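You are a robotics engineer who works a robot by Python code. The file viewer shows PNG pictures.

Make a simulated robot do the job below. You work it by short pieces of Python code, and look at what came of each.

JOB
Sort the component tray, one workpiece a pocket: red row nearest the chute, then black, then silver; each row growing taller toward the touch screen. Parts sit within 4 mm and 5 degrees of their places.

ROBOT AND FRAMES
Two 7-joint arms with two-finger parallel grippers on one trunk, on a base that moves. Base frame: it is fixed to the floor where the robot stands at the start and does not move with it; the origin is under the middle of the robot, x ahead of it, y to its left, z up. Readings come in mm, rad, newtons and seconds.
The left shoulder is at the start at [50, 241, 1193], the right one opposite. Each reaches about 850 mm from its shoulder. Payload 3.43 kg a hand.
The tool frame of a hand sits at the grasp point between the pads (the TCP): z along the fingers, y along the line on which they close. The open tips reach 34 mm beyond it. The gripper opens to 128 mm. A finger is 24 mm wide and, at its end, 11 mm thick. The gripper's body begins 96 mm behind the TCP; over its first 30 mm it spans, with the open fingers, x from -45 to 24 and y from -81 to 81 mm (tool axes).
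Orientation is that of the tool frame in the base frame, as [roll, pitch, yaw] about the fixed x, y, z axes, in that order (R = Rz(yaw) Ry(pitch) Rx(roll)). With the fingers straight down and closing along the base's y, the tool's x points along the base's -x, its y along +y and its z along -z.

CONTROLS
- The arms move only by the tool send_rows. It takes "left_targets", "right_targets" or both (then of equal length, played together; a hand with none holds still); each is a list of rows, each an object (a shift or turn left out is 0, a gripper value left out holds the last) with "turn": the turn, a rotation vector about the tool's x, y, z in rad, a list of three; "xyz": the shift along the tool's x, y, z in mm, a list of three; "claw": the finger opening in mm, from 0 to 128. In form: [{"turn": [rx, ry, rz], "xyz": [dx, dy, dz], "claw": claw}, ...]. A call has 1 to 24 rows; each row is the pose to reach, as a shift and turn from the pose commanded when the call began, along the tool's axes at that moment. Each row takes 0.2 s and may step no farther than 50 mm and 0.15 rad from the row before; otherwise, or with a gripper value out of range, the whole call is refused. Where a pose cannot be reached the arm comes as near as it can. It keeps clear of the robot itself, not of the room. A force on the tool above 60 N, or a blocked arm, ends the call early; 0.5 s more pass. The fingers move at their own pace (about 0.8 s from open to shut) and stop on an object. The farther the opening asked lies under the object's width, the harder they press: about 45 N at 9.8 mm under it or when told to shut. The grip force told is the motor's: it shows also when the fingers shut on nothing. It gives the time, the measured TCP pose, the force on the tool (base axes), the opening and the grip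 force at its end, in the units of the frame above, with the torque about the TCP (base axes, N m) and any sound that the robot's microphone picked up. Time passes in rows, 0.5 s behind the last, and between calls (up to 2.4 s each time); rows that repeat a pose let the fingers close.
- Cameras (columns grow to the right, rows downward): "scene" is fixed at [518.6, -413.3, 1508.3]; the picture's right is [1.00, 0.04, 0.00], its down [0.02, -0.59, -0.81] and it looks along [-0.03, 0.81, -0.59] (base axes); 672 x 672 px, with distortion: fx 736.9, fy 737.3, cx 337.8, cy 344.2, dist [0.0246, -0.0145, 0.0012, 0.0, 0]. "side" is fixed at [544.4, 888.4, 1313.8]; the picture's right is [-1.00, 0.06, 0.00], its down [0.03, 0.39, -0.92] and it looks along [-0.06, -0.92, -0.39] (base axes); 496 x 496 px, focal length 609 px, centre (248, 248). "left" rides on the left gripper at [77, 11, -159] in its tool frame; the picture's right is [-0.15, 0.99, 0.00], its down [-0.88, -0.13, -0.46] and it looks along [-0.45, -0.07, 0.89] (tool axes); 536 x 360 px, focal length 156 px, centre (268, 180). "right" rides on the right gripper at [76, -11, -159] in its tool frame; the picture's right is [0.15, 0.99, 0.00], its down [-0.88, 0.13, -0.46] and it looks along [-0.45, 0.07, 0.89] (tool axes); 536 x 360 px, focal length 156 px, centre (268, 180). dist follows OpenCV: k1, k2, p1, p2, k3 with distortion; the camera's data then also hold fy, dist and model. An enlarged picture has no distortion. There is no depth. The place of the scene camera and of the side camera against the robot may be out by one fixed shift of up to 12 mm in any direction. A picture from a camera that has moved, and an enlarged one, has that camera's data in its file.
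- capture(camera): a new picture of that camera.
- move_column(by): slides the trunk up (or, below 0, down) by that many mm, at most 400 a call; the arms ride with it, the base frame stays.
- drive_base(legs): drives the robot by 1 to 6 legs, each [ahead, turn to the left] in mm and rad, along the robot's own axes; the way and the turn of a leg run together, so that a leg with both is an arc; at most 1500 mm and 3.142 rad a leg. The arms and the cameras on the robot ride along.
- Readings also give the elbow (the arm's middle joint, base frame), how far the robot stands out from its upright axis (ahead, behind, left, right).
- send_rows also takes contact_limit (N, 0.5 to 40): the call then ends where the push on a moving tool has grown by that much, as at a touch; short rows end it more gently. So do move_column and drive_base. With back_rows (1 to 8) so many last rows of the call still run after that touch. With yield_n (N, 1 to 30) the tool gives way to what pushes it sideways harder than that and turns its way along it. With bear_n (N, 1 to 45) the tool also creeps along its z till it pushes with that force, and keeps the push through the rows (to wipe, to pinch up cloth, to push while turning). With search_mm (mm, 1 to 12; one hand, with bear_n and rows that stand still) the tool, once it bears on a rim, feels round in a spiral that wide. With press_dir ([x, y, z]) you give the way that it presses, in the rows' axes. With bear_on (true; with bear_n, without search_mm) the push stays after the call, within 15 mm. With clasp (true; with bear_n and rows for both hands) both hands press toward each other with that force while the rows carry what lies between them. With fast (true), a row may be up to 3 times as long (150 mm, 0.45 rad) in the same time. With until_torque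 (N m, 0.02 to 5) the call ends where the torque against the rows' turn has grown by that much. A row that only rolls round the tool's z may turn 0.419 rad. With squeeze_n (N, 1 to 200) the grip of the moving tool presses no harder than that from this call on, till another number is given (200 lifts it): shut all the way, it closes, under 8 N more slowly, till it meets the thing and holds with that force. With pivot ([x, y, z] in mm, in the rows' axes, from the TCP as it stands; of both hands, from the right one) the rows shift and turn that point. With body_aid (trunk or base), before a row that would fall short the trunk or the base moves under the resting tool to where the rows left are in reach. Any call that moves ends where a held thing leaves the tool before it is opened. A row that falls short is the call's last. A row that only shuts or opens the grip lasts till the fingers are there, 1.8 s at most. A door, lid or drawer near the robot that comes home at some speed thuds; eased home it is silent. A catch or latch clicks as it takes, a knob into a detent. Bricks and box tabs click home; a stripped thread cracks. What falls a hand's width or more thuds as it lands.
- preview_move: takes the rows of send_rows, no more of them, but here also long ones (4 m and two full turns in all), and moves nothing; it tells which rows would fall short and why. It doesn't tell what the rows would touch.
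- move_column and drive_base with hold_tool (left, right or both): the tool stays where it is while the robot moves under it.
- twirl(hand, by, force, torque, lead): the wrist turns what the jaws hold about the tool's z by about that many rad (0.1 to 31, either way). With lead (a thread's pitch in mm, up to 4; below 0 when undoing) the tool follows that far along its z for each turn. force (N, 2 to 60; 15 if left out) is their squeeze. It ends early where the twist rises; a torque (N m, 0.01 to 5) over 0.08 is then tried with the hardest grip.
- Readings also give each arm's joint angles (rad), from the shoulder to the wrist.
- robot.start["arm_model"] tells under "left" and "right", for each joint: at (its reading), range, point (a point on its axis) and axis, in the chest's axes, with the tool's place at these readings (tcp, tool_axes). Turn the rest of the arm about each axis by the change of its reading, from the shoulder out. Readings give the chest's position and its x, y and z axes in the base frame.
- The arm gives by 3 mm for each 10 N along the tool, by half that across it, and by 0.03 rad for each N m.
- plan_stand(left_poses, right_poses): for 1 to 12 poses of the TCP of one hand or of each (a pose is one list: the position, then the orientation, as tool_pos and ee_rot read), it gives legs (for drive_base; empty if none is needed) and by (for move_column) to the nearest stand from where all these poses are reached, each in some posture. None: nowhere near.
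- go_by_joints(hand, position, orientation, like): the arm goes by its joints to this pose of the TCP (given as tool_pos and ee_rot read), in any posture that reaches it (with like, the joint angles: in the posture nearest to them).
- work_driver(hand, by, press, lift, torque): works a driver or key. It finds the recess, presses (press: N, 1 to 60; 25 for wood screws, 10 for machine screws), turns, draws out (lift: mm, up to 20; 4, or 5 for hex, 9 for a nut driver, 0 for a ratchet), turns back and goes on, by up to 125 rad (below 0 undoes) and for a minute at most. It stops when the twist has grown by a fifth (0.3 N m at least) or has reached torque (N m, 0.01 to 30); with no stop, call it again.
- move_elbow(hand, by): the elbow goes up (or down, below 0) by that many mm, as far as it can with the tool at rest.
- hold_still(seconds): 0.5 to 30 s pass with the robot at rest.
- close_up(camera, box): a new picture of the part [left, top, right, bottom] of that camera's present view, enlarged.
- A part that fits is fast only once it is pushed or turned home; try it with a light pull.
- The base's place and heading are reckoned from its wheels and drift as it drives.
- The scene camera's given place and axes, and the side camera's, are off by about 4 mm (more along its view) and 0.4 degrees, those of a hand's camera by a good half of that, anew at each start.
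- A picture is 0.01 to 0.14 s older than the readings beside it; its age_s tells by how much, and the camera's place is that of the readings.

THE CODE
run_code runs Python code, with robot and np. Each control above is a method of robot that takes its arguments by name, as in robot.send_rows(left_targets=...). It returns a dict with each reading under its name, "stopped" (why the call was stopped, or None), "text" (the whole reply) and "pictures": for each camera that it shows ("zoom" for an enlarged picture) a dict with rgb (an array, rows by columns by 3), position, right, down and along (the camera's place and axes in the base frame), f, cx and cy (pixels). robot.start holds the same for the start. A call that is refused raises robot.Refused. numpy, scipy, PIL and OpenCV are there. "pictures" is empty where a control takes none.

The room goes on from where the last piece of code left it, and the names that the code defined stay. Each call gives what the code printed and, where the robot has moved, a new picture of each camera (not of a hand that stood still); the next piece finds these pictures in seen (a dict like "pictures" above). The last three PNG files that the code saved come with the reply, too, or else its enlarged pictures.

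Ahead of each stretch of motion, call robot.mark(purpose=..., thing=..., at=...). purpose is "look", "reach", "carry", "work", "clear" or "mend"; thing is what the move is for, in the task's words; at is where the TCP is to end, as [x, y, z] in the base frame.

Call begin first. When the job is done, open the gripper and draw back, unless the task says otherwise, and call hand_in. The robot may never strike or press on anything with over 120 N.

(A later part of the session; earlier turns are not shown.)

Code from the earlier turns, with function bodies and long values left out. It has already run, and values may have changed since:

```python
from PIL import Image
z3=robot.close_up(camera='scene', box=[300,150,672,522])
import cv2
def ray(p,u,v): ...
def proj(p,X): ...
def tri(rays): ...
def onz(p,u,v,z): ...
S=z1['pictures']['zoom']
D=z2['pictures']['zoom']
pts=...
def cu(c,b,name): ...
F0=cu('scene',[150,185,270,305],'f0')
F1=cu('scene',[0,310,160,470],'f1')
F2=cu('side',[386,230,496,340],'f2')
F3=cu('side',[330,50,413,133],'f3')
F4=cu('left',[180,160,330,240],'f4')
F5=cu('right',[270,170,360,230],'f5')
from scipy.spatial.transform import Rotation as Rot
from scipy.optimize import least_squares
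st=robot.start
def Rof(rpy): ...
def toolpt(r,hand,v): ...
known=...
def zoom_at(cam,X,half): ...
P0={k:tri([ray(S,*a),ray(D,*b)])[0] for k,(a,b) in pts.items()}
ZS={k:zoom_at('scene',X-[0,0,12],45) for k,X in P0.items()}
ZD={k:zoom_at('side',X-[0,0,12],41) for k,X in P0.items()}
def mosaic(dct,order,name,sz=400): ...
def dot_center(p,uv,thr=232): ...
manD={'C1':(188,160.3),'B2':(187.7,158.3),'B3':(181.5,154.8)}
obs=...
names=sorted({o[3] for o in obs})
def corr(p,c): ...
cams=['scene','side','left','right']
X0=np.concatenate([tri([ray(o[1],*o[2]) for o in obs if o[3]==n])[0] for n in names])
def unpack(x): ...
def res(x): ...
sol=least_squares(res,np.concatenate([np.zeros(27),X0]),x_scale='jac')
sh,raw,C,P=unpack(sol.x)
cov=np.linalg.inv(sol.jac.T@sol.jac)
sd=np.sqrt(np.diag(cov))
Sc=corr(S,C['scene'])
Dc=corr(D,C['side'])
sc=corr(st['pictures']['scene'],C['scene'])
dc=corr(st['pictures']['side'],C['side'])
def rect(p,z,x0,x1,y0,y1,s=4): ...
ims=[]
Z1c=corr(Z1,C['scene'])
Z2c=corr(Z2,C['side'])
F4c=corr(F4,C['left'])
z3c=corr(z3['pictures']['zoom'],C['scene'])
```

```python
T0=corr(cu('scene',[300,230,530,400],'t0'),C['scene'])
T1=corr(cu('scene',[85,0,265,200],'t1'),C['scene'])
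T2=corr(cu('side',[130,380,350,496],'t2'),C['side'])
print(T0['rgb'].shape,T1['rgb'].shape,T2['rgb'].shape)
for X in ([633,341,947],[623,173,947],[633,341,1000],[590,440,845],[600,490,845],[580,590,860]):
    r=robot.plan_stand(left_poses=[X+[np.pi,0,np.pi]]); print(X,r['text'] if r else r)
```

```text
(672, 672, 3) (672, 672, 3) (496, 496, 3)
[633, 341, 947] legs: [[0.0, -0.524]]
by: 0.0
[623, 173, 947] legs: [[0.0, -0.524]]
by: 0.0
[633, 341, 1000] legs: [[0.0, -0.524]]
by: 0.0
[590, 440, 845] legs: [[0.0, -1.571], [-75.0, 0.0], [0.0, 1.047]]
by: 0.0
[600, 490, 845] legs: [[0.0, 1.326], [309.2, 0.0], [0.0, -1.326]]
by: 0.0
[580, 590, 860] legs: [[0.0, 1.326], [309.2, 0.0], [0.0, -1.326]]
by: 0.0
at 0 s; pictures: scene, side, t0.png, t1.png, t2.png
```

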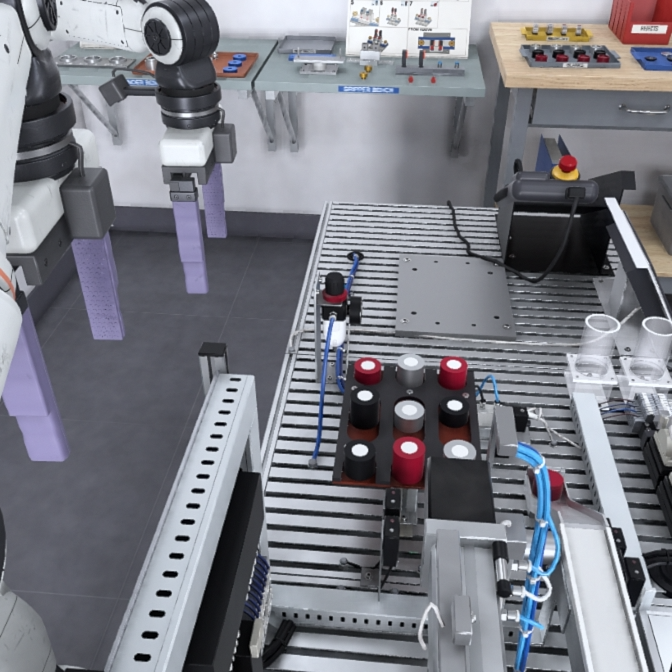

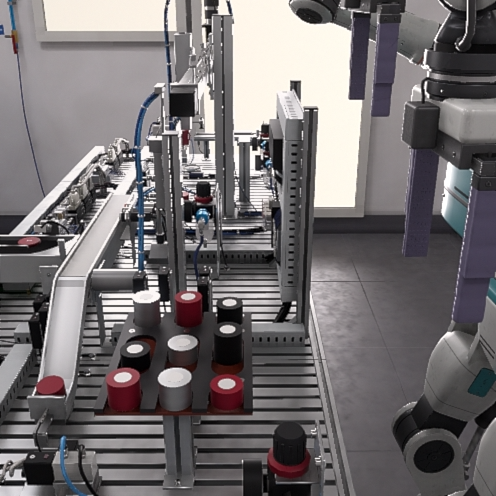

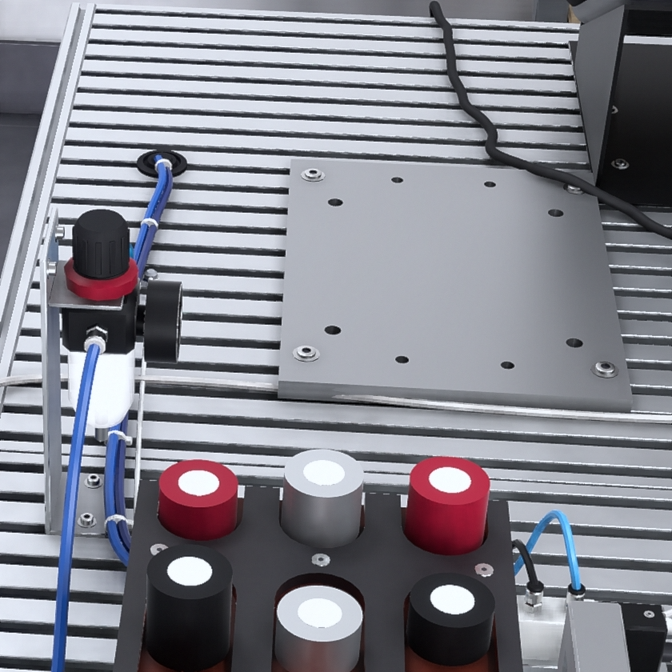

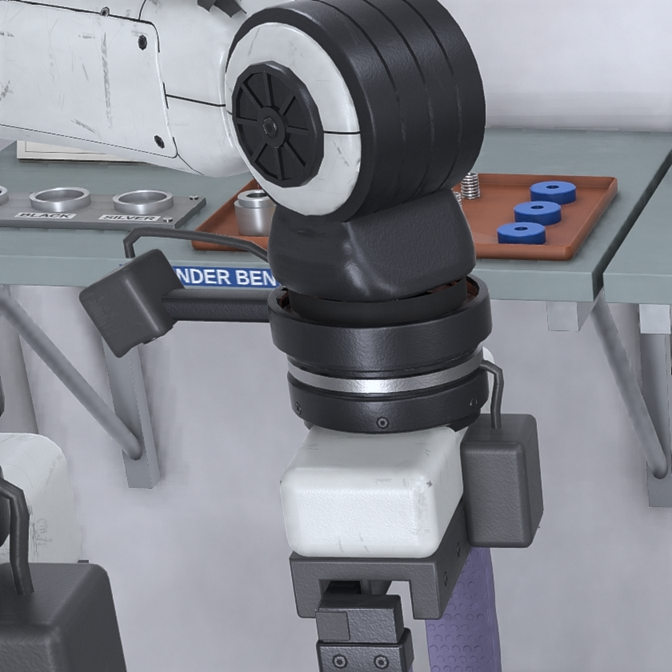

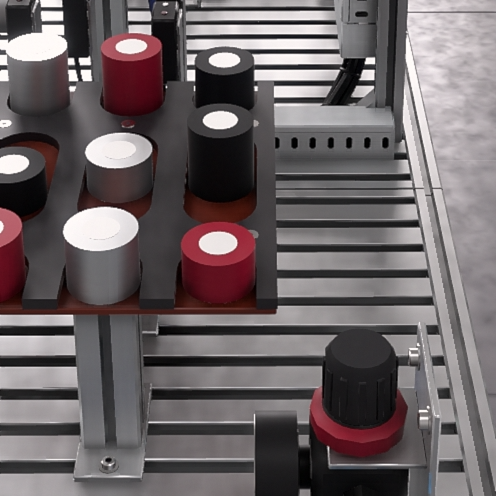

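```python
Rdown=np.diag([-1.,1,-1])
def Rtool(tilt=0,yaw=0):  # tilt>0: fingers point ahead
    return Rot.from_euler('z',yaw,degrees=True).as_matrix()@Rot.from_euler('y',-tilt,degrees=True).as_matrix()@Rdown
print(Rtool(15)[:,2])
cmdP=np.array(st['left_tool_pos'],float); cmdR=Rof(st['left_ee_rot'])
def row(p,R,claw=None,P0_=None,R0_=None):
    P0_=cmdP if P0_ is None else P0_; R0_=cmdR if R0_ is None else R0_
    d={'xyz':[float(a) for a in R0_.T@(np.array(p)-P0_)],'turn':[float(a) for a in Rot.from_matrix(R0_.T@R).as_rotvec()]}
    if claw is not None: d['claw']=float(claw)
    return d
for tilt in(0,10,15,20):
    R=Rtool(tilt,-3.4)
    r=robot.preview_move(left_targets=[row(X,R) for X in([523,347,1020],[633,341,1020],[633,341,947],[623,173,947],[623,173,1020],[514,180,947],[600,490,1020],[600,490,845],[590,590,860])])
    print(tilt,r['text'])
# table height from features
print(tri([ray(T2,442,189),ray(F4c,19,33)]), tri([ray(T2,413,188),ray(F4c,25,55)]))
for nm,uv in [('plate near-left bottom',(279,397)),('plate near-right bottom',(633,411)),('plate far-left',(290,158))]: print(nm,onz(T0,*uv,797).round())
```

```text
[ 0.25881905  0.         -0.96592583]
0 left hand would fall short: row 2, 3, 4, 5, 6, 7, 8, 9 (row 2: joint 1, 2 at its end (1 is at the shoulder); short by 39.0 mm and 0.0 rad; no clear posture reaches the last pose from here; it does with the base 100.0 mm ahead and 0.0 to the left and the trunk moved by -150.0; it does with the tool turned by [0.349, -0.384, 0.0] rad about the base axes; with body_aid the robot looks for a place from which the rows are in reach)
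10 left hand would fall short: row 3, 4, 5, 6, 8, 9 (row 3: joint 1, 2 at its end (1 is at the shoulder); short by 49.0 mm and 0.0 rad; the last pose is in reach with the trunk moved by -50.0 mm; with body_aid the robot looks for a place from which the rows are in reach)
15 left hand would fall short: row 4, 5, 6, 8, 9 (row 4: joint 1, 2 at its end (1 is at the shoulder); short by 148.0 mm and 0.0 rad; another posture of the arm reaches the last pose; with body_aid the robot looks for a place from which the rows are in reach)
20 left hand would fall short: row 4, 5, 8, 9 (row 4: joint 1, 2 at its end (1 is at the shoulder); short by 95.0 mm and 0.0 rad; another posture of the arm reaches the last pose; with body_aid the robot looks for a place from which the rows are in reach)
(array([366.54198273, 119.09886066, 798.41398618]), [1.5229138998606702, 1.5229138998607652]) (array([386.01430205, 116.97807294, 798.8260881 ]), [1.2533347716574015, 1.2533347716574874])
plate near-left bottom [573. 596. 797.]
plate near-right bottom [773. 590. 797.]
plate far-left [589. 879. 797.]
at 0 s; pictures: scene, side
```

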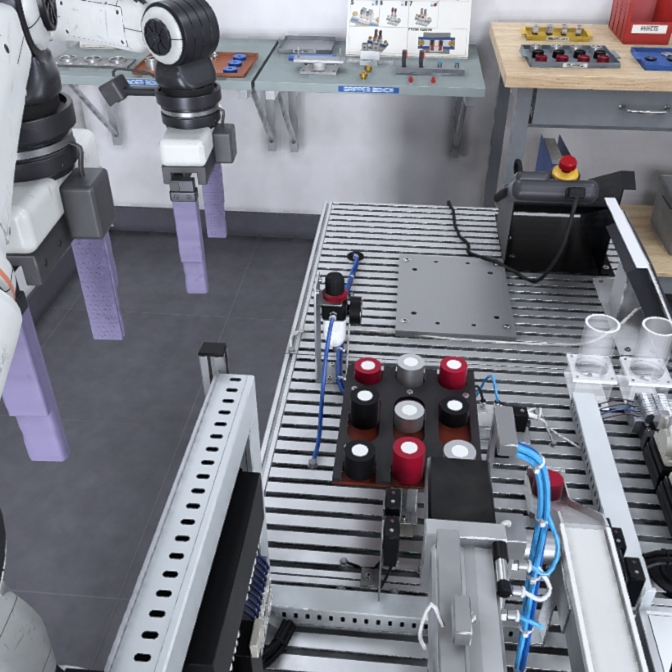

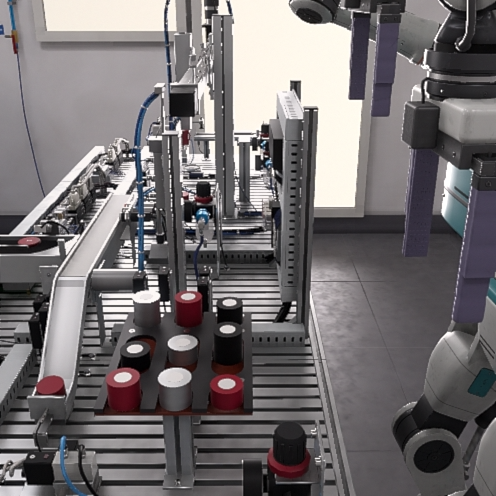

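```python
AM=st['arm_model']['left']; chest=np.array(st['chest position'],float)
q0=np.array(AM['at']); lo,hi=np.array(AM['range']).T
def fk(q,AM=AM,ch=None):
    ch=chest if ch is None else ch
    R=np.eye(3);t=np.zeros(3);J=[]
    for i in range(7):
        p=np.array(AM['point'][i]);a=np.array(AM['axis'][i]);a=a/np.linalg.norm(a)
        J.append(R@p+t+ch)
        Ri=Rot.from_rotvec(a*(q[i]-AM['at'][i])).as_matrix()
        t=R@(p-Ri@p)+t;R=R@Ri
    return R@np.array(AM['tcp'])+t+ch, R@np.array(AM['tool_axes']).T, np.array(J)
def ik(p,R,qs,w=1.0,ch=None):
    def f(q):
        a,B,_=fk(q,ch=ch); return np.concatenate([a-p,300*Rot.from_matrix(B@R.T).as_rotvec(),w*(q-qs)])
    s=least_squares(f,np.clip(qs,lo+1e-3,hi-1e-3),bounds=(lo,hi)); return s.x,np.linalg.norm(s.fun[:6])
qs=np.array([1.6,0.5,1.3,0.9,1.4,-1.6,0.])
for qq in ([1.92,0.145,1.147,1.738,1.119,-1.95,1.386],[1.92,0.145,-1.147,1.738,-1.119,1.95,-1.386],[1.92,0.145,1.147,1.738,1.119,1.95,1.386]):
    a,B,J=fk(np.array(qq)); print(a.round(),B[:,2].round(2),J[3].round())
rng=np.random.default_rng(0); seenq=[]
for i in range(25):
    q,e=ik(np.array([573,260,950.]),Rtool(12,-3.4),rng.uniform(lo,hi),0.3)
    if e<1: print(q.round(2),fk(q)[2][3].round())
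```

```text
[ 294.  441. 1583.] [ 0.29 -0.54  0.79] [ 332.  303. 1305.]
[ 304.   -7. 1189.] [-0.  0. -1.] [ 337.  267. 1307.]
[ 228.  545. 1162.] [ 0.01 -0.1  -0.99] [ 332.  303. 1305.]
[ 2.14 -0.4   2.57  1.49 -2.11 -0.83 -0.76] [ 302.  131. 1335.]
[ 2.14 -0.4   2.56  1.49 -2.1  -0.83 -0.77] [ 303.  129. 1334.]
[-1.15  2.49  0.87  1.49 -1.31  1.02 -2.5 ] [ 288.  416. 1285.]
[ 1.32  0.75 -1.22  1.49 -1.9   1.55 -2.52] [ 283.  437. 1139.]
[ 1.76  0.75 -1.9   1.49 -1.54  1.22 -2.47] [ 285.  438. 1233.]
[ 0.86  0.34 -0.33  1.49  0.53 -2.01  0.25] [ 284.  338. 1015.]
[ 1.17  0.7  -1.    1.49  1.11 -1.67  0.58] [ 282.  426. 1107.]
[ 2.14 -0.4   2.57  1.49  1.03  0.83  2.38] [ 303.  131. 1335.]
[ 1.08  0.64 -0.83  1.49  1.   -1.75  0.53] [ 282.  412. 1082.]
[ 2.14 -0.4   2.56  1.49  1.04  0.83  2.37] [ 303.  129. 1334.]
[ 1.    0.57 -0.67  1.49  0.88 -1.84  0.47] [ 283.  396. 1060.]
[ 0.86  0.34 -0.33  1.49  0.53 -2.01  0.25] [ 284.  338. 1015.]
[ 2.14 -0.4   2.56  1.49  1.04  0.83  2.37] [ 303.  129. 1334.]
[-1.15  2.49  0.87  1.49  1.83 -1.02  0.64] [ 288.  416. 1285.]
at 0 s; pictures: none, as the robot has not moved
```

```python
qn=np.array([1.6,0.7,-1.7,1.4,1.5,-1.3,0.65])
BUF=np.array([445,205,798.5])
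for tilt in(0,6,10):
    for k,X in [('C3',[633,341,947]),('C3h',[633,341,1000]),('C1',[623,173,947]),('A1',[514,180,947]),('buf',[440,205,842])]:
        X=np.array(X,float)-[34*np.sin(np.radians(tilt)),0,0]
        q,e=ik(X,Rtool(tilt,-3.4),qn,0.5); print(tilt,k,q.round(2),round(e,1),fk(q)[2][3].round())
goal={'A3':'C1','C1':'A3','B3':'A2','A2':'B3','C3':'C2','C2':'B1','B1':'C3','B2':'A1','A1':'B2'}
XY={k:P[k][:2].copy() for k in goal}; XY['T']=BUF[:2]
import functools
def dd(a,b): return float(np.linalg.norm(XY[a]-XY[b]))+(105 if 'T' in(a,b) else 0)
XY['S']=np.array([322,382.])
@functools.lru_cache(None)
def best(state,at,n):
    s=dict(state)
    if all(goal[v]==k for k,v in s.items()): return (0,())
    if n==0 or sum(goal[v]!=k for k,v in s.items())>n: return (1e9,())
    free=[k for k in list(goal)+['T'] if k not in s][0]; b=(1e9,())
    for k,v in s.items():
        if goal[v]==k or k==at: continue
        t=dict(s); del t[k]; t[free]=v
        c,m=best(tuple(sorted(t.items())),free,n-1); c+=dd(at,k)+dd(k,free)
        if c<b[0]: b=(c,((k,free,v),)+m)
    return b
print(best(tuple(sorted((k,k) for k in goal)),'S',13))
print(proj(sc,BUF),proj(dc,BUF))
```

```text
0 C3 [ 1.58  0.48 -1.65  0.63  1.63 -1.53  0.09] 0.0 [ 333.  365. 1193.]
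0 C3h [ 1.66  0.47 -1.64  0.61  1.64 -1.63  0.08] 0.0 [ 334.  362. 1218.]
0 C1 [ 1.58  0.27 -1.65  0.79  1.64 -1.52  0.46] 0.0 [ 353.  304. 1196.]
0 A1 [ 1.64  0.61 -1.7   1.52  1.63 -1.48  0.84] 0.0 [ 313.  402. 1208.]
0 buf [ 1.47  0.78 -1.81  1.81  1.42 -1.29  0.99] 0.0 [ 281.  445. 1164.]
6 C3 [ 1.59  0.63 -1.66  0.91  1.61 -1.42  0.22] 0.0 [ 311.  406. 1196.]
6 C3h [ 1.68  0.62 -1.64  0.9   1.62 -1.51  0.22] 0.0 [ 311.  405. 1220.]
6 C1 [ 1.6   0.39 -1.67  1.04  1.58 -1.42  0.59] 0.0 [ 344.  339. 1200.]
6 A1 [ 1.64  0.68 -1.71  1.66  1.54 -1.41  0.93] 0.0 [ 303.  418. 1209.]
6 buf [ 1.45  0.84 -1.81  1.92  1.28 -1.25  1.09] 0.0 [ 269.  457. 1162.]
10 C3 [ 1.59  0.71 -1.67  1.06  1.58 -1.34  0.29] 0.0 [ 298.  426. 1197.]
10 C3h [ 1.68  0.7  -1.65  1.05  1.6  -1.44  0.29] 0.0 [ 297.  425. 1219.]
10 C1 [ 1.61  0.45 -1.69  1.17  1.53 -1.36  0.67] 0.0 [ 337.  356. 1201.]
10 A1 [ 1.64  0.71 -1.71  1.75  1.46 -1.37  0.99] 0.0 [ 296.  428. 1208.]
10 buf [ 1.43  0.87 -1.8   1.99  1.18 -1.23  1.15] 0.0 [ 261.  464. 1158.]
(3031.2044679022697, (('A1', 'T', 'A1'), ('B2', 'A1', 'B2'), ('B1', 'B2', 'B1'), ('C2', 'B1', 'C2'), ('C1', 'C2', 'C1'), ('A3', 'C1', 'A3'), ('C2', 'A3', 'C1'), ('C3', 'C2', 'C3'), ('B2', 'C3', 'B1'), ('B3', 'B2', 'B3'), ('A2', 'B3', 'A2'), ('B2', 'A2', 'B3'), ('T', 'B2', 'A1')))
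[302.42603963 513.77954033] [281.70955068 397.39936181]
at 0 s; pictures: none, as the robot has not moved
```

```python
zb=corr(ZD['B1'],C['side'])
print('sensor red',tri([ray(Sc,289,621),ray(zb,261*1.24,85*1.24)]))
print('sensor white',tri([ray(Sc,288,657),ray(zb,263*1.24,68*1.24)]))
G0=corr(cu('side',[125,75,235,185],'g0'),C['side'])
G1=corr(cu('scene',[430,390,560,520],'g1'),C['scene'])
G2=corr(robot.close_up(camera='side',box=[235,345,335,445])['pictures']['zoom'],C['side'])
G3=corr(robot.close_up(camera='scene',box=[245,440,375,570])['pictures']['zoom'],C['scene'])
Image.fromarray(np.hstack([rect(g,798.5,360,500,140,300) for g in(G2,G3)])).save('g2.png')
R=Rtool(0,-3.4)
for X in([633,341,990],[633,341,945],[623,173,945],[435,205,844]):
    print(robot.preview_move(left_targets=[row(X,R)])['text'])
qg,e=ik(np.array([514,180,1010.]),R,qn,0.5); print(qg.round(2))
for s in np.linspace(0,1,11):
    a,B,J=fk(q0+s*(qg-q0)); print(a.round(),B[:,2].round(2),J[3].round())
```

```text
sensor red (array([548.88836644, 116.99064787, 935.80596718]), [0.04552153970692308, 0.04552153970694127])
sensor white (array([548.32982302, 104.85298319, 935.42195151]), [0.06544977953040225, 0.06544977953020012])
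left hand would fall short: row 1 (row 1: joint 1, 2 at its end (1 is at the shoulder); short by 42.0 mm and 0.017 rad; another posture of the arm reaches the last pose; with body_aid the robot looks for a place from which the rows are in reach)
left hand would fall short: row 1 (row 1: joint 1, 2 at its end (1 is at the shoulder); short by 55.0 mm and 0.0 rad; another posture of the arm reaches the last pose; with body_aid the robot looks for a place from which the rows are in reach)
left hand would fall short: row 1 (row 1: joint 1, 2 at its end (1 is at the shoulder); short by 111.0 mm and 0.017 rad; another posture of the arm reaches the last pose; with body_aid the robot looks for a place from which the rows are in reach)
left hand would fall short: row 1 (row 1: joint 1, 2 at its end (1 is at the shoulder); short by 15.0 mm and 0.0 rad; another posture of the arm reaches the last pose; with body_aid the robot looks for a place from which the rows are in reach)
[ 1.74  0.61 -1.66  1.51  1.71 -1.59  0.84]
[ 321.  380. 1088.] [ 0. -0. -1.] [  59.  527. 1311.]
[ 331.  392. 1072.] [ 0.03 -0.13 -0.99] [  50.  541. 1270.]
[ 345.  392. 1051.] [ 0.05 -0.24 -0.97] [  55.  549. 1228.]
[ 364.  378. 1030.] [ 0.05 -0.34 -0.94] [  73.  550. 1191.]
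[ 386.  352. 1011.] [ 0.03 -0.42 -0.91] [ 102.  545. 1161.]
[410. 318. 997.] [-0.01 -0.45 -0.89] [ 139.  533. 1142.]
[432. 279. 989.] [-0.05 -0.45 -0.89] [ 180.  516. 1136.]
[452. 242. 986.] [-0.09 -0.4  -0.91] [ 222.  493. 1144.]
[471. 211. 987.] [-0.1  -0.31 -0.95] [ 260.  466. 1165.]
[491. 189. 995.] [-0.07 -0.17 -0.98] [ 291.  435. 1196.]
[ 514.  180. 1010.] [ 0. -0. -1.] [ 311.  401. 1237.]
at 0 s; pictures: scene, side, g0.png, g1.png, g2.png
```

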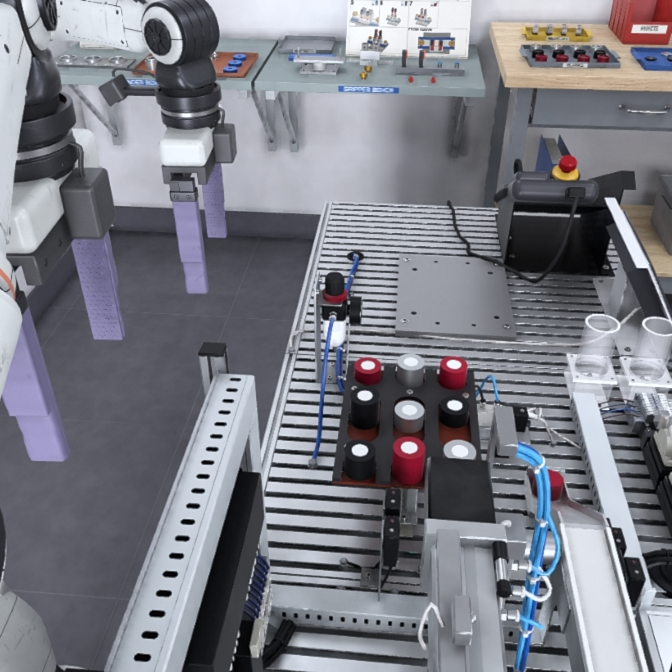

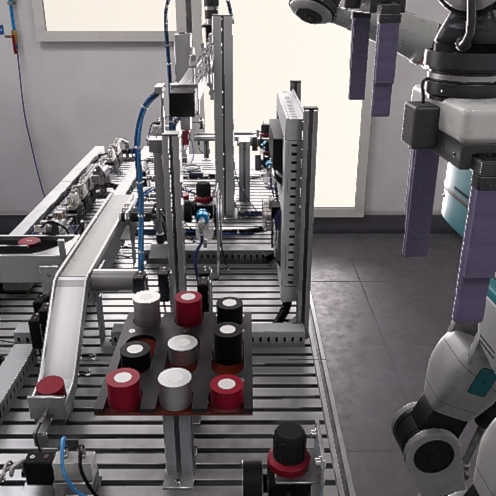

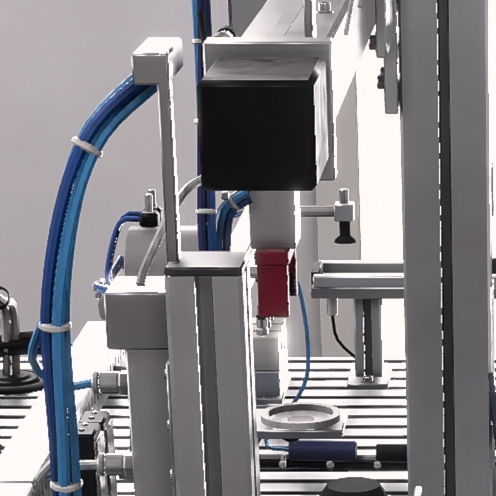

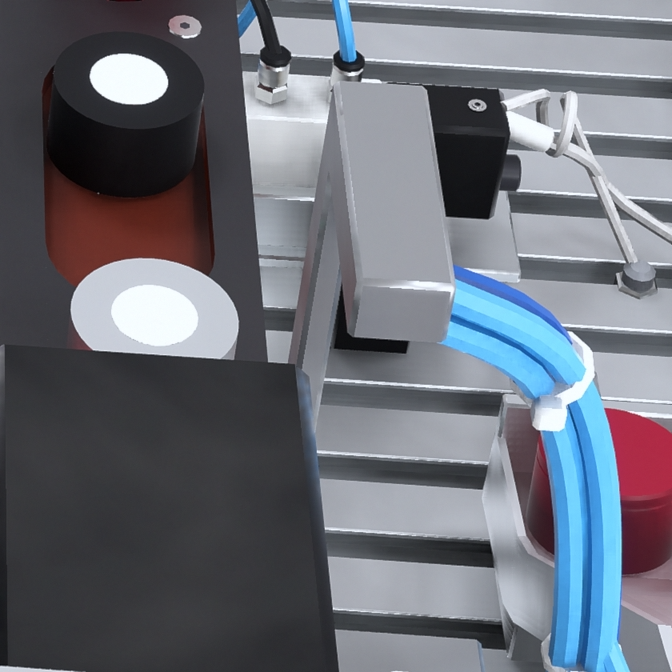

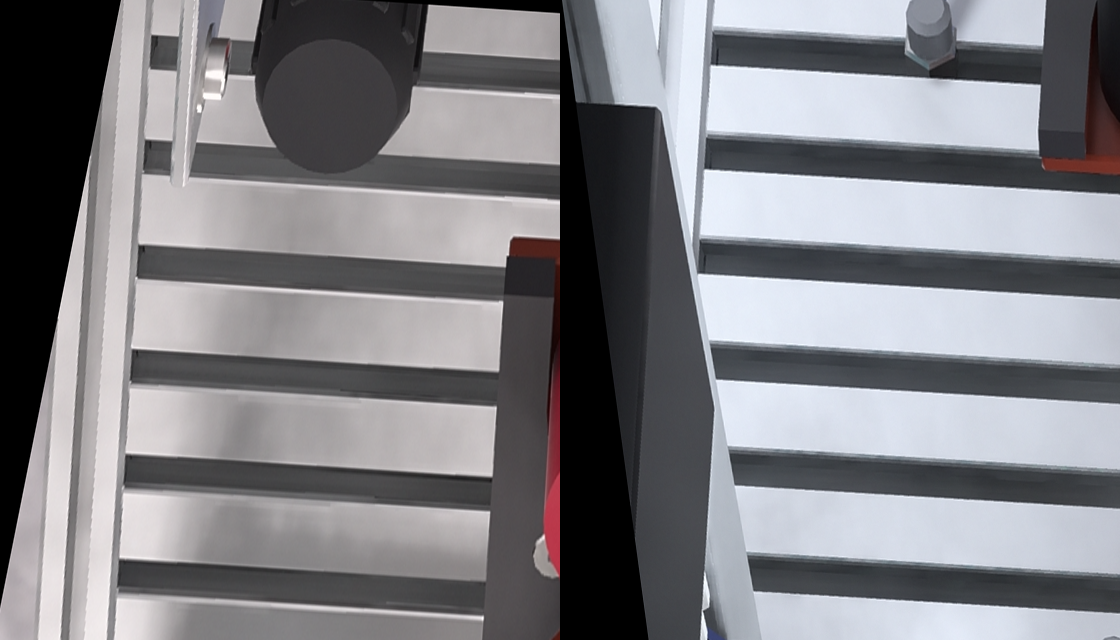

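```python
print('bracket',tri([ray(G1,340,83),ray(G0,168,53)]),tri([ray(G1,426,86),ray(G0,133,53)]))
o,d=ray(G0,166,268)
for y in(100,50,0,-50):
    X=o+d*(y-o[1])/d[1]; print('post corner if y',y,X.round(),proj(G1,X).round())
RG=Rtool(0,-3.4)
tgt=np.array([505,182,1055.])
qg,e=ik(tgt,RG,qn,0.5)
robot.mark(purpose='reach',thing='medium black workpiece',at=[513.9,179.7,949])
r=robot.go_by_joints(hand='left',position=tgt.tolist(),orientation=Rot.from_matrix(RG).as_euler('xyz').tolist(),like=qg.tolist())
print(qg.round(2)); print(r['text'])
```

```text
bracket (array([ 602.1097146 ,  -32.53997978, 1182.40957644]), [0.09337430942601242, 0.09337430942606781]) (array([ 613.33238217,  -32.73332517, 1182.44889368]), [0.02922006680406995, 0.029220066804063673])
post corner if y 100 [ 596.  100. 1140.] [ 159. -248.]
post corner if y 50 [ 600.   50. 1130.] [209.  -5.]
post corner if y 0 [ 604.    0. 1119.] [266. 268.]
post corner if y -50 [ 608.  -50. 1108.] [330. 577.]
[ 1.82  0.62 -1.62  1.52  1.77 -1.67  0.84]
clock: 3.8
left_tool_pos: [505.7, 182.1, 1054.1]
left_ee_rot: [3.14, -0.007, 3.081]
left_contact_force: [1.0, 0.0, -0.2]
left_torque: [-0.03, -0.01, -0.05]
left_width: 127.7
left_gripper_force: 0.1
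left_joint angles: [1.787, 0.618, -1.578, 1.518, 1.745, -1.7, 0.852]
left_elbow: [306.2, 402.8, 1248.3]
right_tool_pos: [304.2, 6.0, 1190.3]
right_ee_rot: [3.141, -0.001, 3.141]
right_contact_force: [0.8, -0.5, 0.5]
right_torque: [0.03, -0.04, 0.02]
right_width: 128.0
right_gripper_force: 0.1
right_joint angles: [1.922, 0.147, -1.147, 1.738, -1.117, 1.948, -1.386]
right_elbow: [338.5, -267.4, 1305.9]
trunk travel left (down, up): [-364.0, 37.0]
robot x, y, heading: [-0.3, 0.6, 0.002]
stands out: [554.0, 280.0, 467.0, 326.0]
chest position: [-1.0, -1.0, 1193.1]
chest axes: [[1.0, 0.0, 0.0], [0.0, 1.0, -0.0001], [0.0, 0.0001, 1.0]]
at 4 s; pictures: scene, left, side
```

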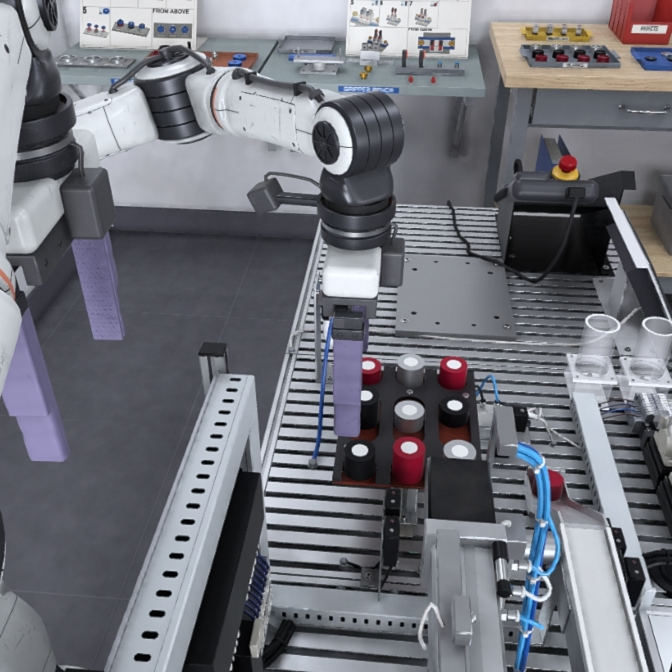

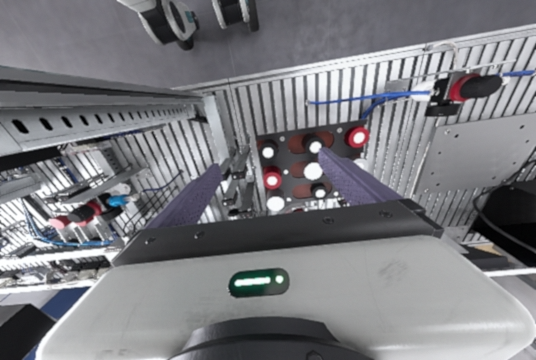

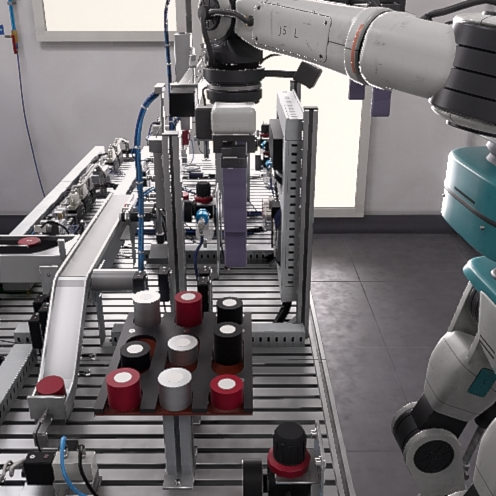

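```python
r1=r
H0=cu('left',[245,120,380,210],'h0')
H1=cu('scene',[292,360,404,472],'h1')
H2=cu('side',[193,215,276,298],'h2')
for k in goal:
    uv=proj(corr(H0,C['left']),P[k])
    try: e=dot_center(H0,uv,215); print(k,uv.round(1),np.round(e[0],1)+.5,np.round(e[1],1))
    except Exception as ex: print(k,uv)
for nm,p,c,rr,y in[('h1',H1,'scene',r1,-75),('f0',F0,'scene',st,-75),('h2',H2,'side',r1,75),('f2',F2,'side',st,75)]:
    print(nm,[proj(corr(p,C[c]),toolpt(rr,'left',[x,y,34])).round(1) for x in(-12,0,12)])
cmdP=tgt.copy(); cmdR=RG.copy()
seq=['A1','T','B2','A1','B1','B2','C2','B1','C1','C2','A3','C1','C3','B3']
print(robot.preview_move(left_targets=[row([*XY[k],844 if k=='T' else 945],RG) for k in seq]+[row([633,341,1000],RG)])['text'])
```

```text
A3 [451.1  73.6] [453.2  71.8] [32.6 42.9]
C1 [121.9 334.4] [122.1 334.1] [52.6 64.2]
B3 [449.7 190.1] [269.6 172.8] [426.  550.8]
A2 [279.2 112. ] [279.5 109.7] [34.2 41.7]
C3 [437.7 286.2] [261.8 163.7] [438.8 537.5]
C2 [297.9 293.1] [299.  293.5] [25.7 32.4]
B1 [108.  243.4] [107.9 242.8] [30.4 34.4]
B2 [271.  205.7] [270.9 205.2] [60.2 67.5]
A1 [ 92.2 132.7] [ 91.7 131. ] [35.6 36.6]
h1 [array([407.4, 469.5]), array([332.7, 464.1]), array([258.1, 458.8])]
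f0 [array([323.4, 609. ]), array([265.7, 608. ]), array([208., 607.])]
h2 [array([186.1, 312.5]), array([248.8, 312. ]), array([311.4, 311.4])]
f2 [array([309.9, 422.4]), array([372.9, 420.3]), array([435.6, 418.3])]
every row is in reach
at 4 s; pictures: scene, side, h0.png, h1.png, h2.png
```

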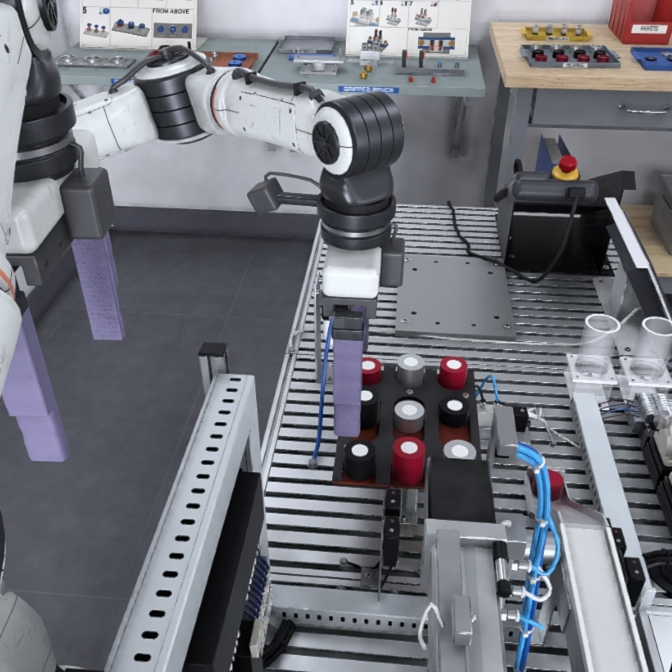

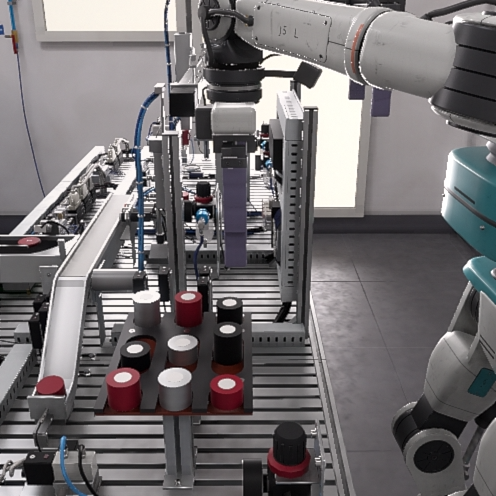

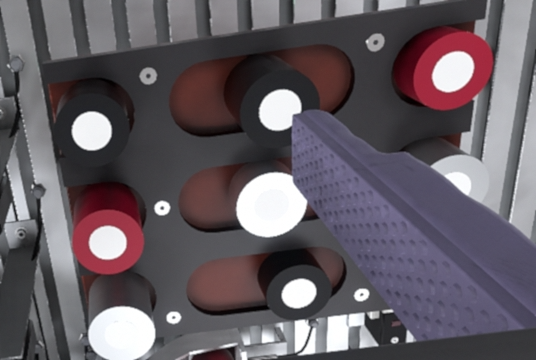

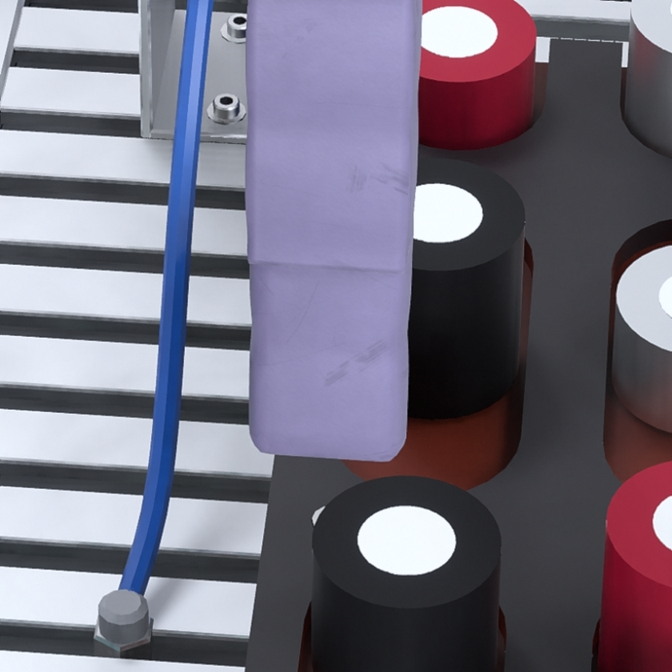

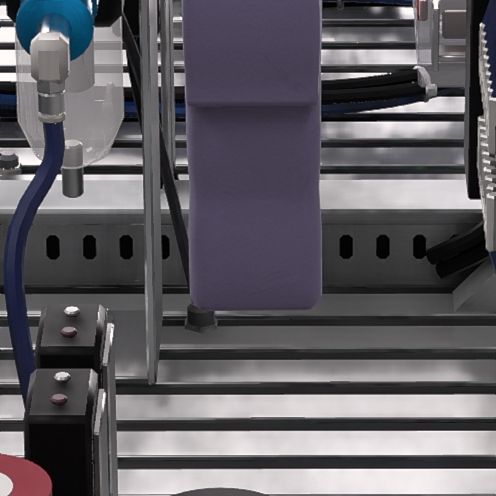

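```python
last=r1; OPEN=48; FLOOR=903.3
def brief(r): print('t',r['clock'],'stop',r['stopped'],'pos',r['left_tool_pos'],'cmd',cmdP.round(1),'rot',r['left_ee_rot'],'F',r['left_contact_force'],'T',r['left_torque'],'w',r['left_width'],'g',r['left_gripper_force'],'chest',r['chest position'][2],'q',r['left_joint angles'])
def send(path,claws=None,**kw):
    global cmdP,last
    if claws is None: claws=[None]*len(path)
    r=robot.send_rows(left_targets=[row(p,RG,c) for p,c in zip(path,claws)],**kw)
    cmdP=np.array(r['left_tool_pos'],float) if r['stopped'] else np.array(path[-1],float)
    last=r; brief(r)
    if 'sound' in r['text']: print([l for l in r['text'].splitlines() if 'sound' in l])
    return r
g=np.array([*XY['A1'],949.])
a=cmdP.copy()
path=[]
for s,z in[(.15,1046),(.45,1030),(.8,1012),(1,996),(1,984),(1,970),(1,956),(1,949)]:
    path.append([*(a[:2]+s*(g[:2]-a[:2])),z])
r=send(path,[OPEN]*len(path))
def look(X,name='lk',half=42):
    ims=[];out=[]
    for cam in('scene','side'):
        base={'scene':sc,'side':dc}[cam]; u,v=proj(base,X); h=56 if cam=='scene' else half
        p=corr(robot.close_up(camera=cam,box=[float(u-h),float(v-h),float(u+h),float(v+h)])['pictures']['zoom'],C[cam]); out.append(p)
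        ims.append(cv2.resize(p['rgb'],(672,672),interpolation=cv2.INTER_CUBIC))
    p=robot.close_up(camera='left',box=[223,140,313,200])['pictures']['zoom']; out.append(p)
    Image.fromarray(np.hstack(ims)).save(name+'.png'); Image.fromarray(p['rgb']).save(name+'_h.png')
    return out
L=look(g-[0,0,25])
```

```text
t 5.9 stop None pos [513.8, 179.7, 949.6] cmd [513.9 179.7 949. ] rot [-3.14, 0.001, 3.083] F [0.1, -1.0, -0.3] T [0.01, -0.01, -0.02] w 48.4 g 0.0 chest 1193.1 q [1.597, 0.62, -1.632, 1.532, 1.593, -1.525, 0.853]
at 6 s; pictures: scene, left, side, lk.png, lk_h.png
```

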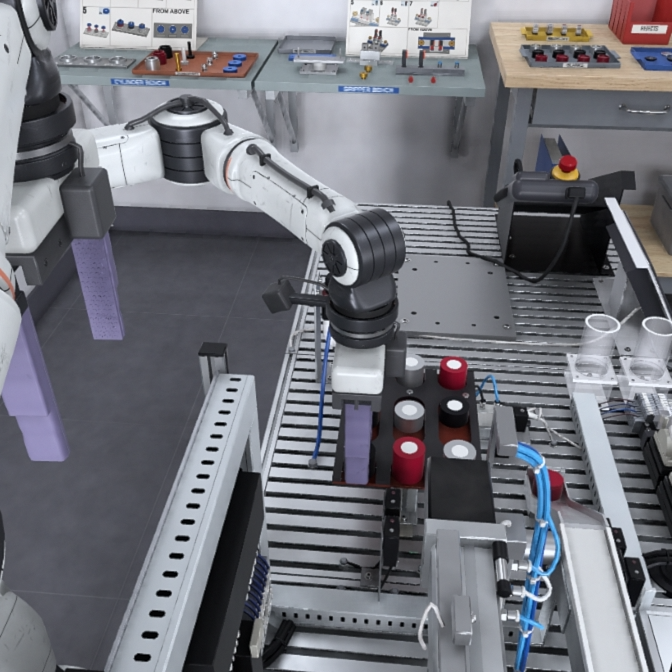

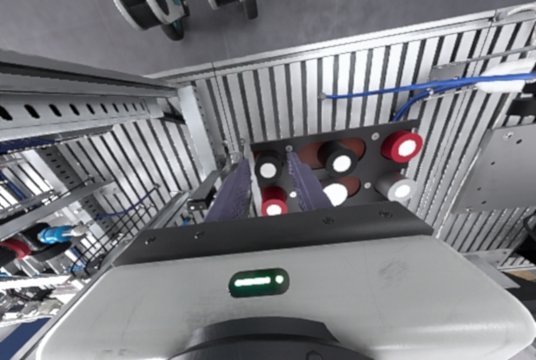

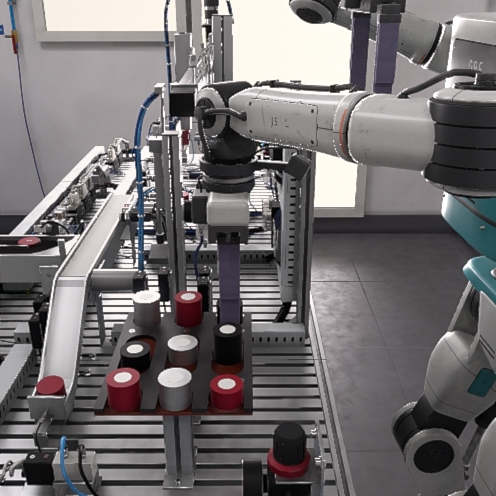

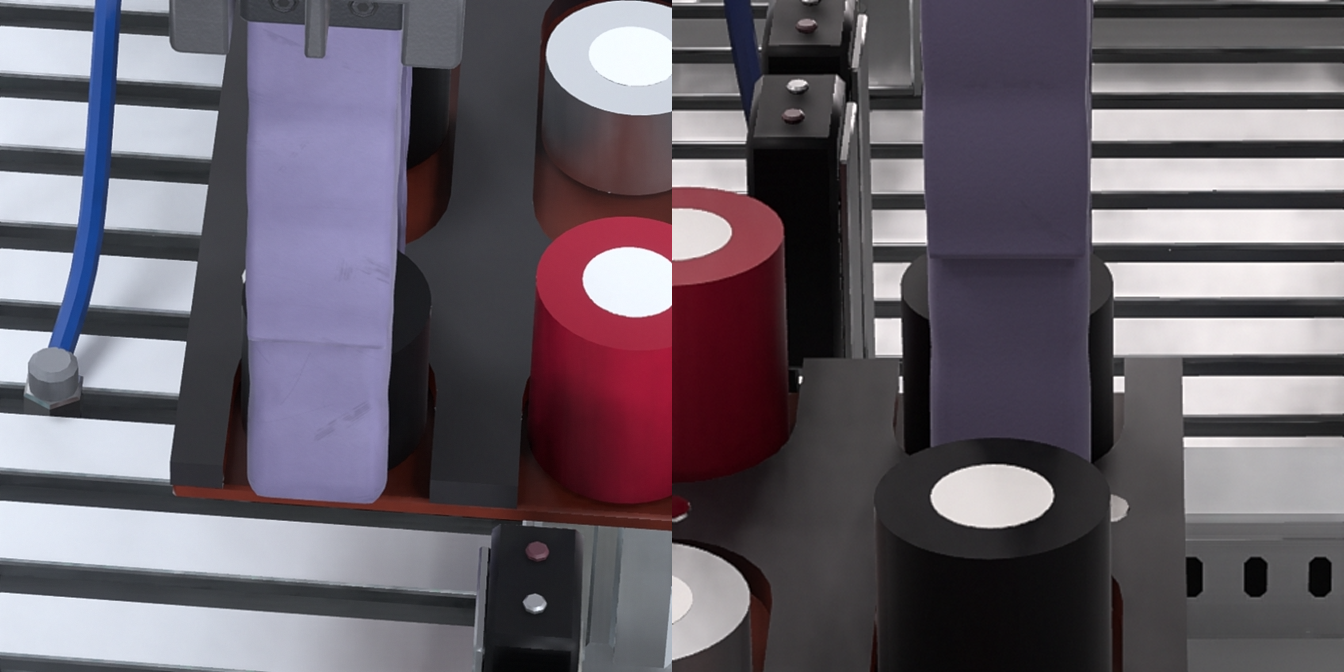

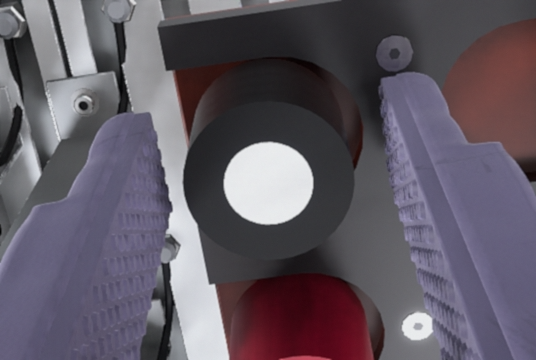

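```python
def dot_tool(p,r,ztop,uv=(272,182)):
    e=dot_center(p,uv,215); X=onz(p,e[0][0]+.5,e[0][1]+.5,ztop)
    return (Rof(r['left_ee_rot']).T@(X-np.array(r['left_tool_pos']))).round(2), np.round(e[0],1), np.round(e[1],1)
print(dot_tool(L[2],last,933.8))
r=send([cmdP],[0],squeeze_n=20)
L2=look(g-[0,0,25]); print(dot_tool(L2[2],last,933.8))
```

```text
(array([ 0.94,  1.31, 15.8 ]), array([268.1, 182.9]), array([78.4, 85.6]))
t 7.3 stop None pos [513.8, 179.6, 949.4] cmd [513.9 179.7 949. ] rot [-3.14, 0.001, 3.083] F [0.9, 0.6, -0.2] T [0.0, 0.01, -0.01] w 33.9 g 17.6 chest 1193.1 q [1.597, 0.62, -1.632, 1.532, 1.593, -1.525, 0.853]
(array([ 0.98,  2.27, 15.6 ]), array([273.2, 182.5]), array([80.6, 87.2]))
at 7 s; pictures: scene, left, side, lk.png, lk_h.png
```

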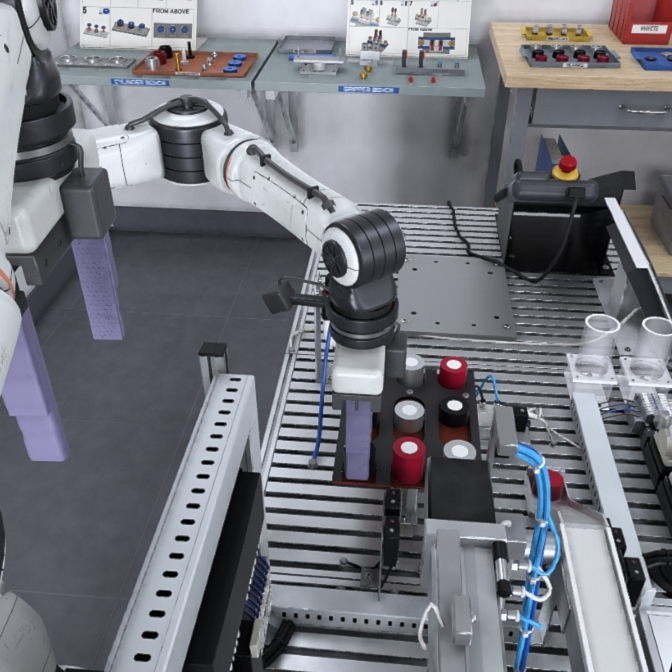

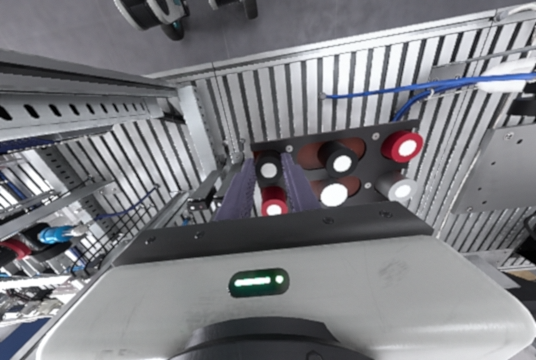

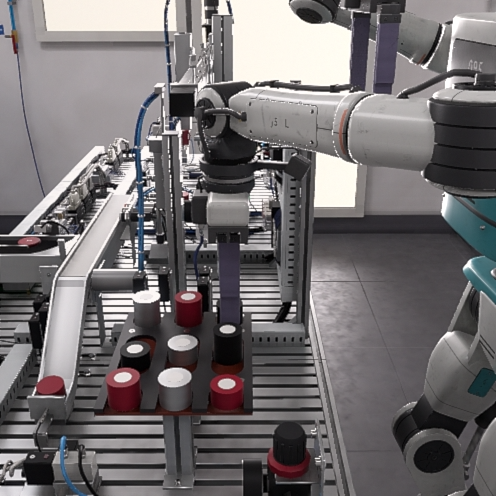

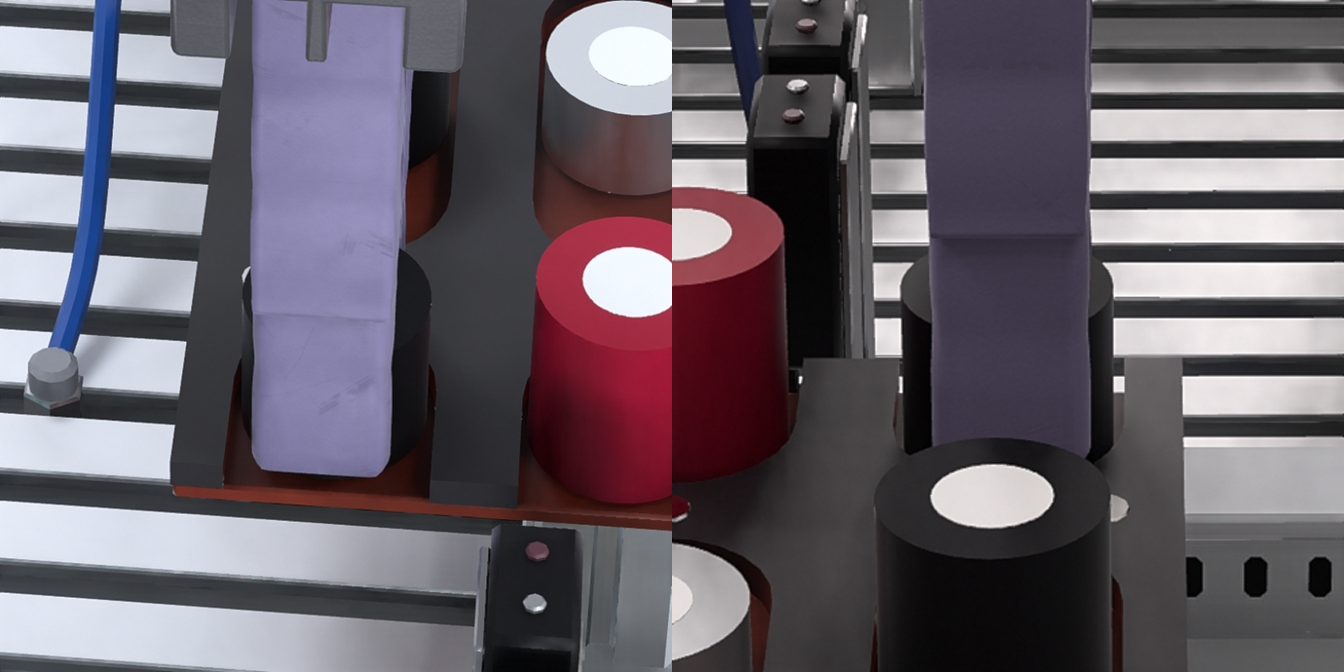

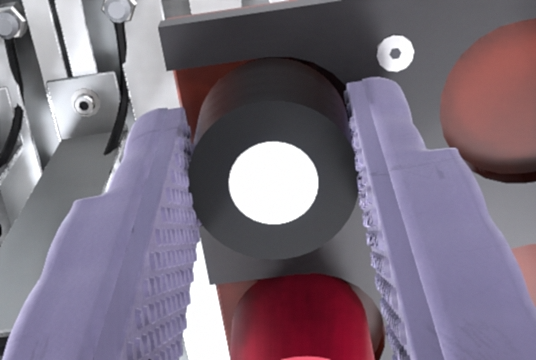

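```python
OFF=np.array([0.3,-1.0])
XY['T']=np.array([435,206.7]); tb=XY['T']+OFF
a=cmdP.copy()
robot.mark(purpose='carry',thing='medium black workpiece',at=[*tb,844])
path=[[*(a[:2]+s*(tb-a[:2])),z] for s,z in[(0,953),(0,962),(.1,970),(.35,974),(.65,970),(.9,955),(1,930),(1,900),(1,873),(1,856),(1,848.5)]]
r=send(path)
r=send([[*tb,z] for z in(847,845.5,844.5,843.7,843)],contact_limit=4)
L=look([*tb,815])
```

```text
t 9.9 stop None pos [437.1, 203.5, 846.8] cmd [435.3 205.7 848.5] rot [-3.14, 0.001, 3.083] F [0.8, -0.4, -0.4] T [0.0, 0.0, -0.02] w 33.9 g 17.7 chest 1195.7 q [1.428, 0.792, -1.747, 1.826, 1.4, -1.33, 1.005]
t 11.2 stop stopped in row 4 (left hand): the force on the tool changed by as much as was asked; the commanded pose now lies on the row's line, as far along as the tool got pos [435.3, 205.7, 845.9] cmd [435.3 205.7 845.9] rot [-3.14, 0.003, 3.083] F [-0.2, 0.4, 0.4] T [0.01, -0.02, 0.01] w 33.9 g 17.8 chest 1195.6 q [1.424, 0.798, -1.745, 1.833, 1.395, -1.328, 1.005]
at 11 s; pictures: scene, left, side, lk.png, lk_h.png
```

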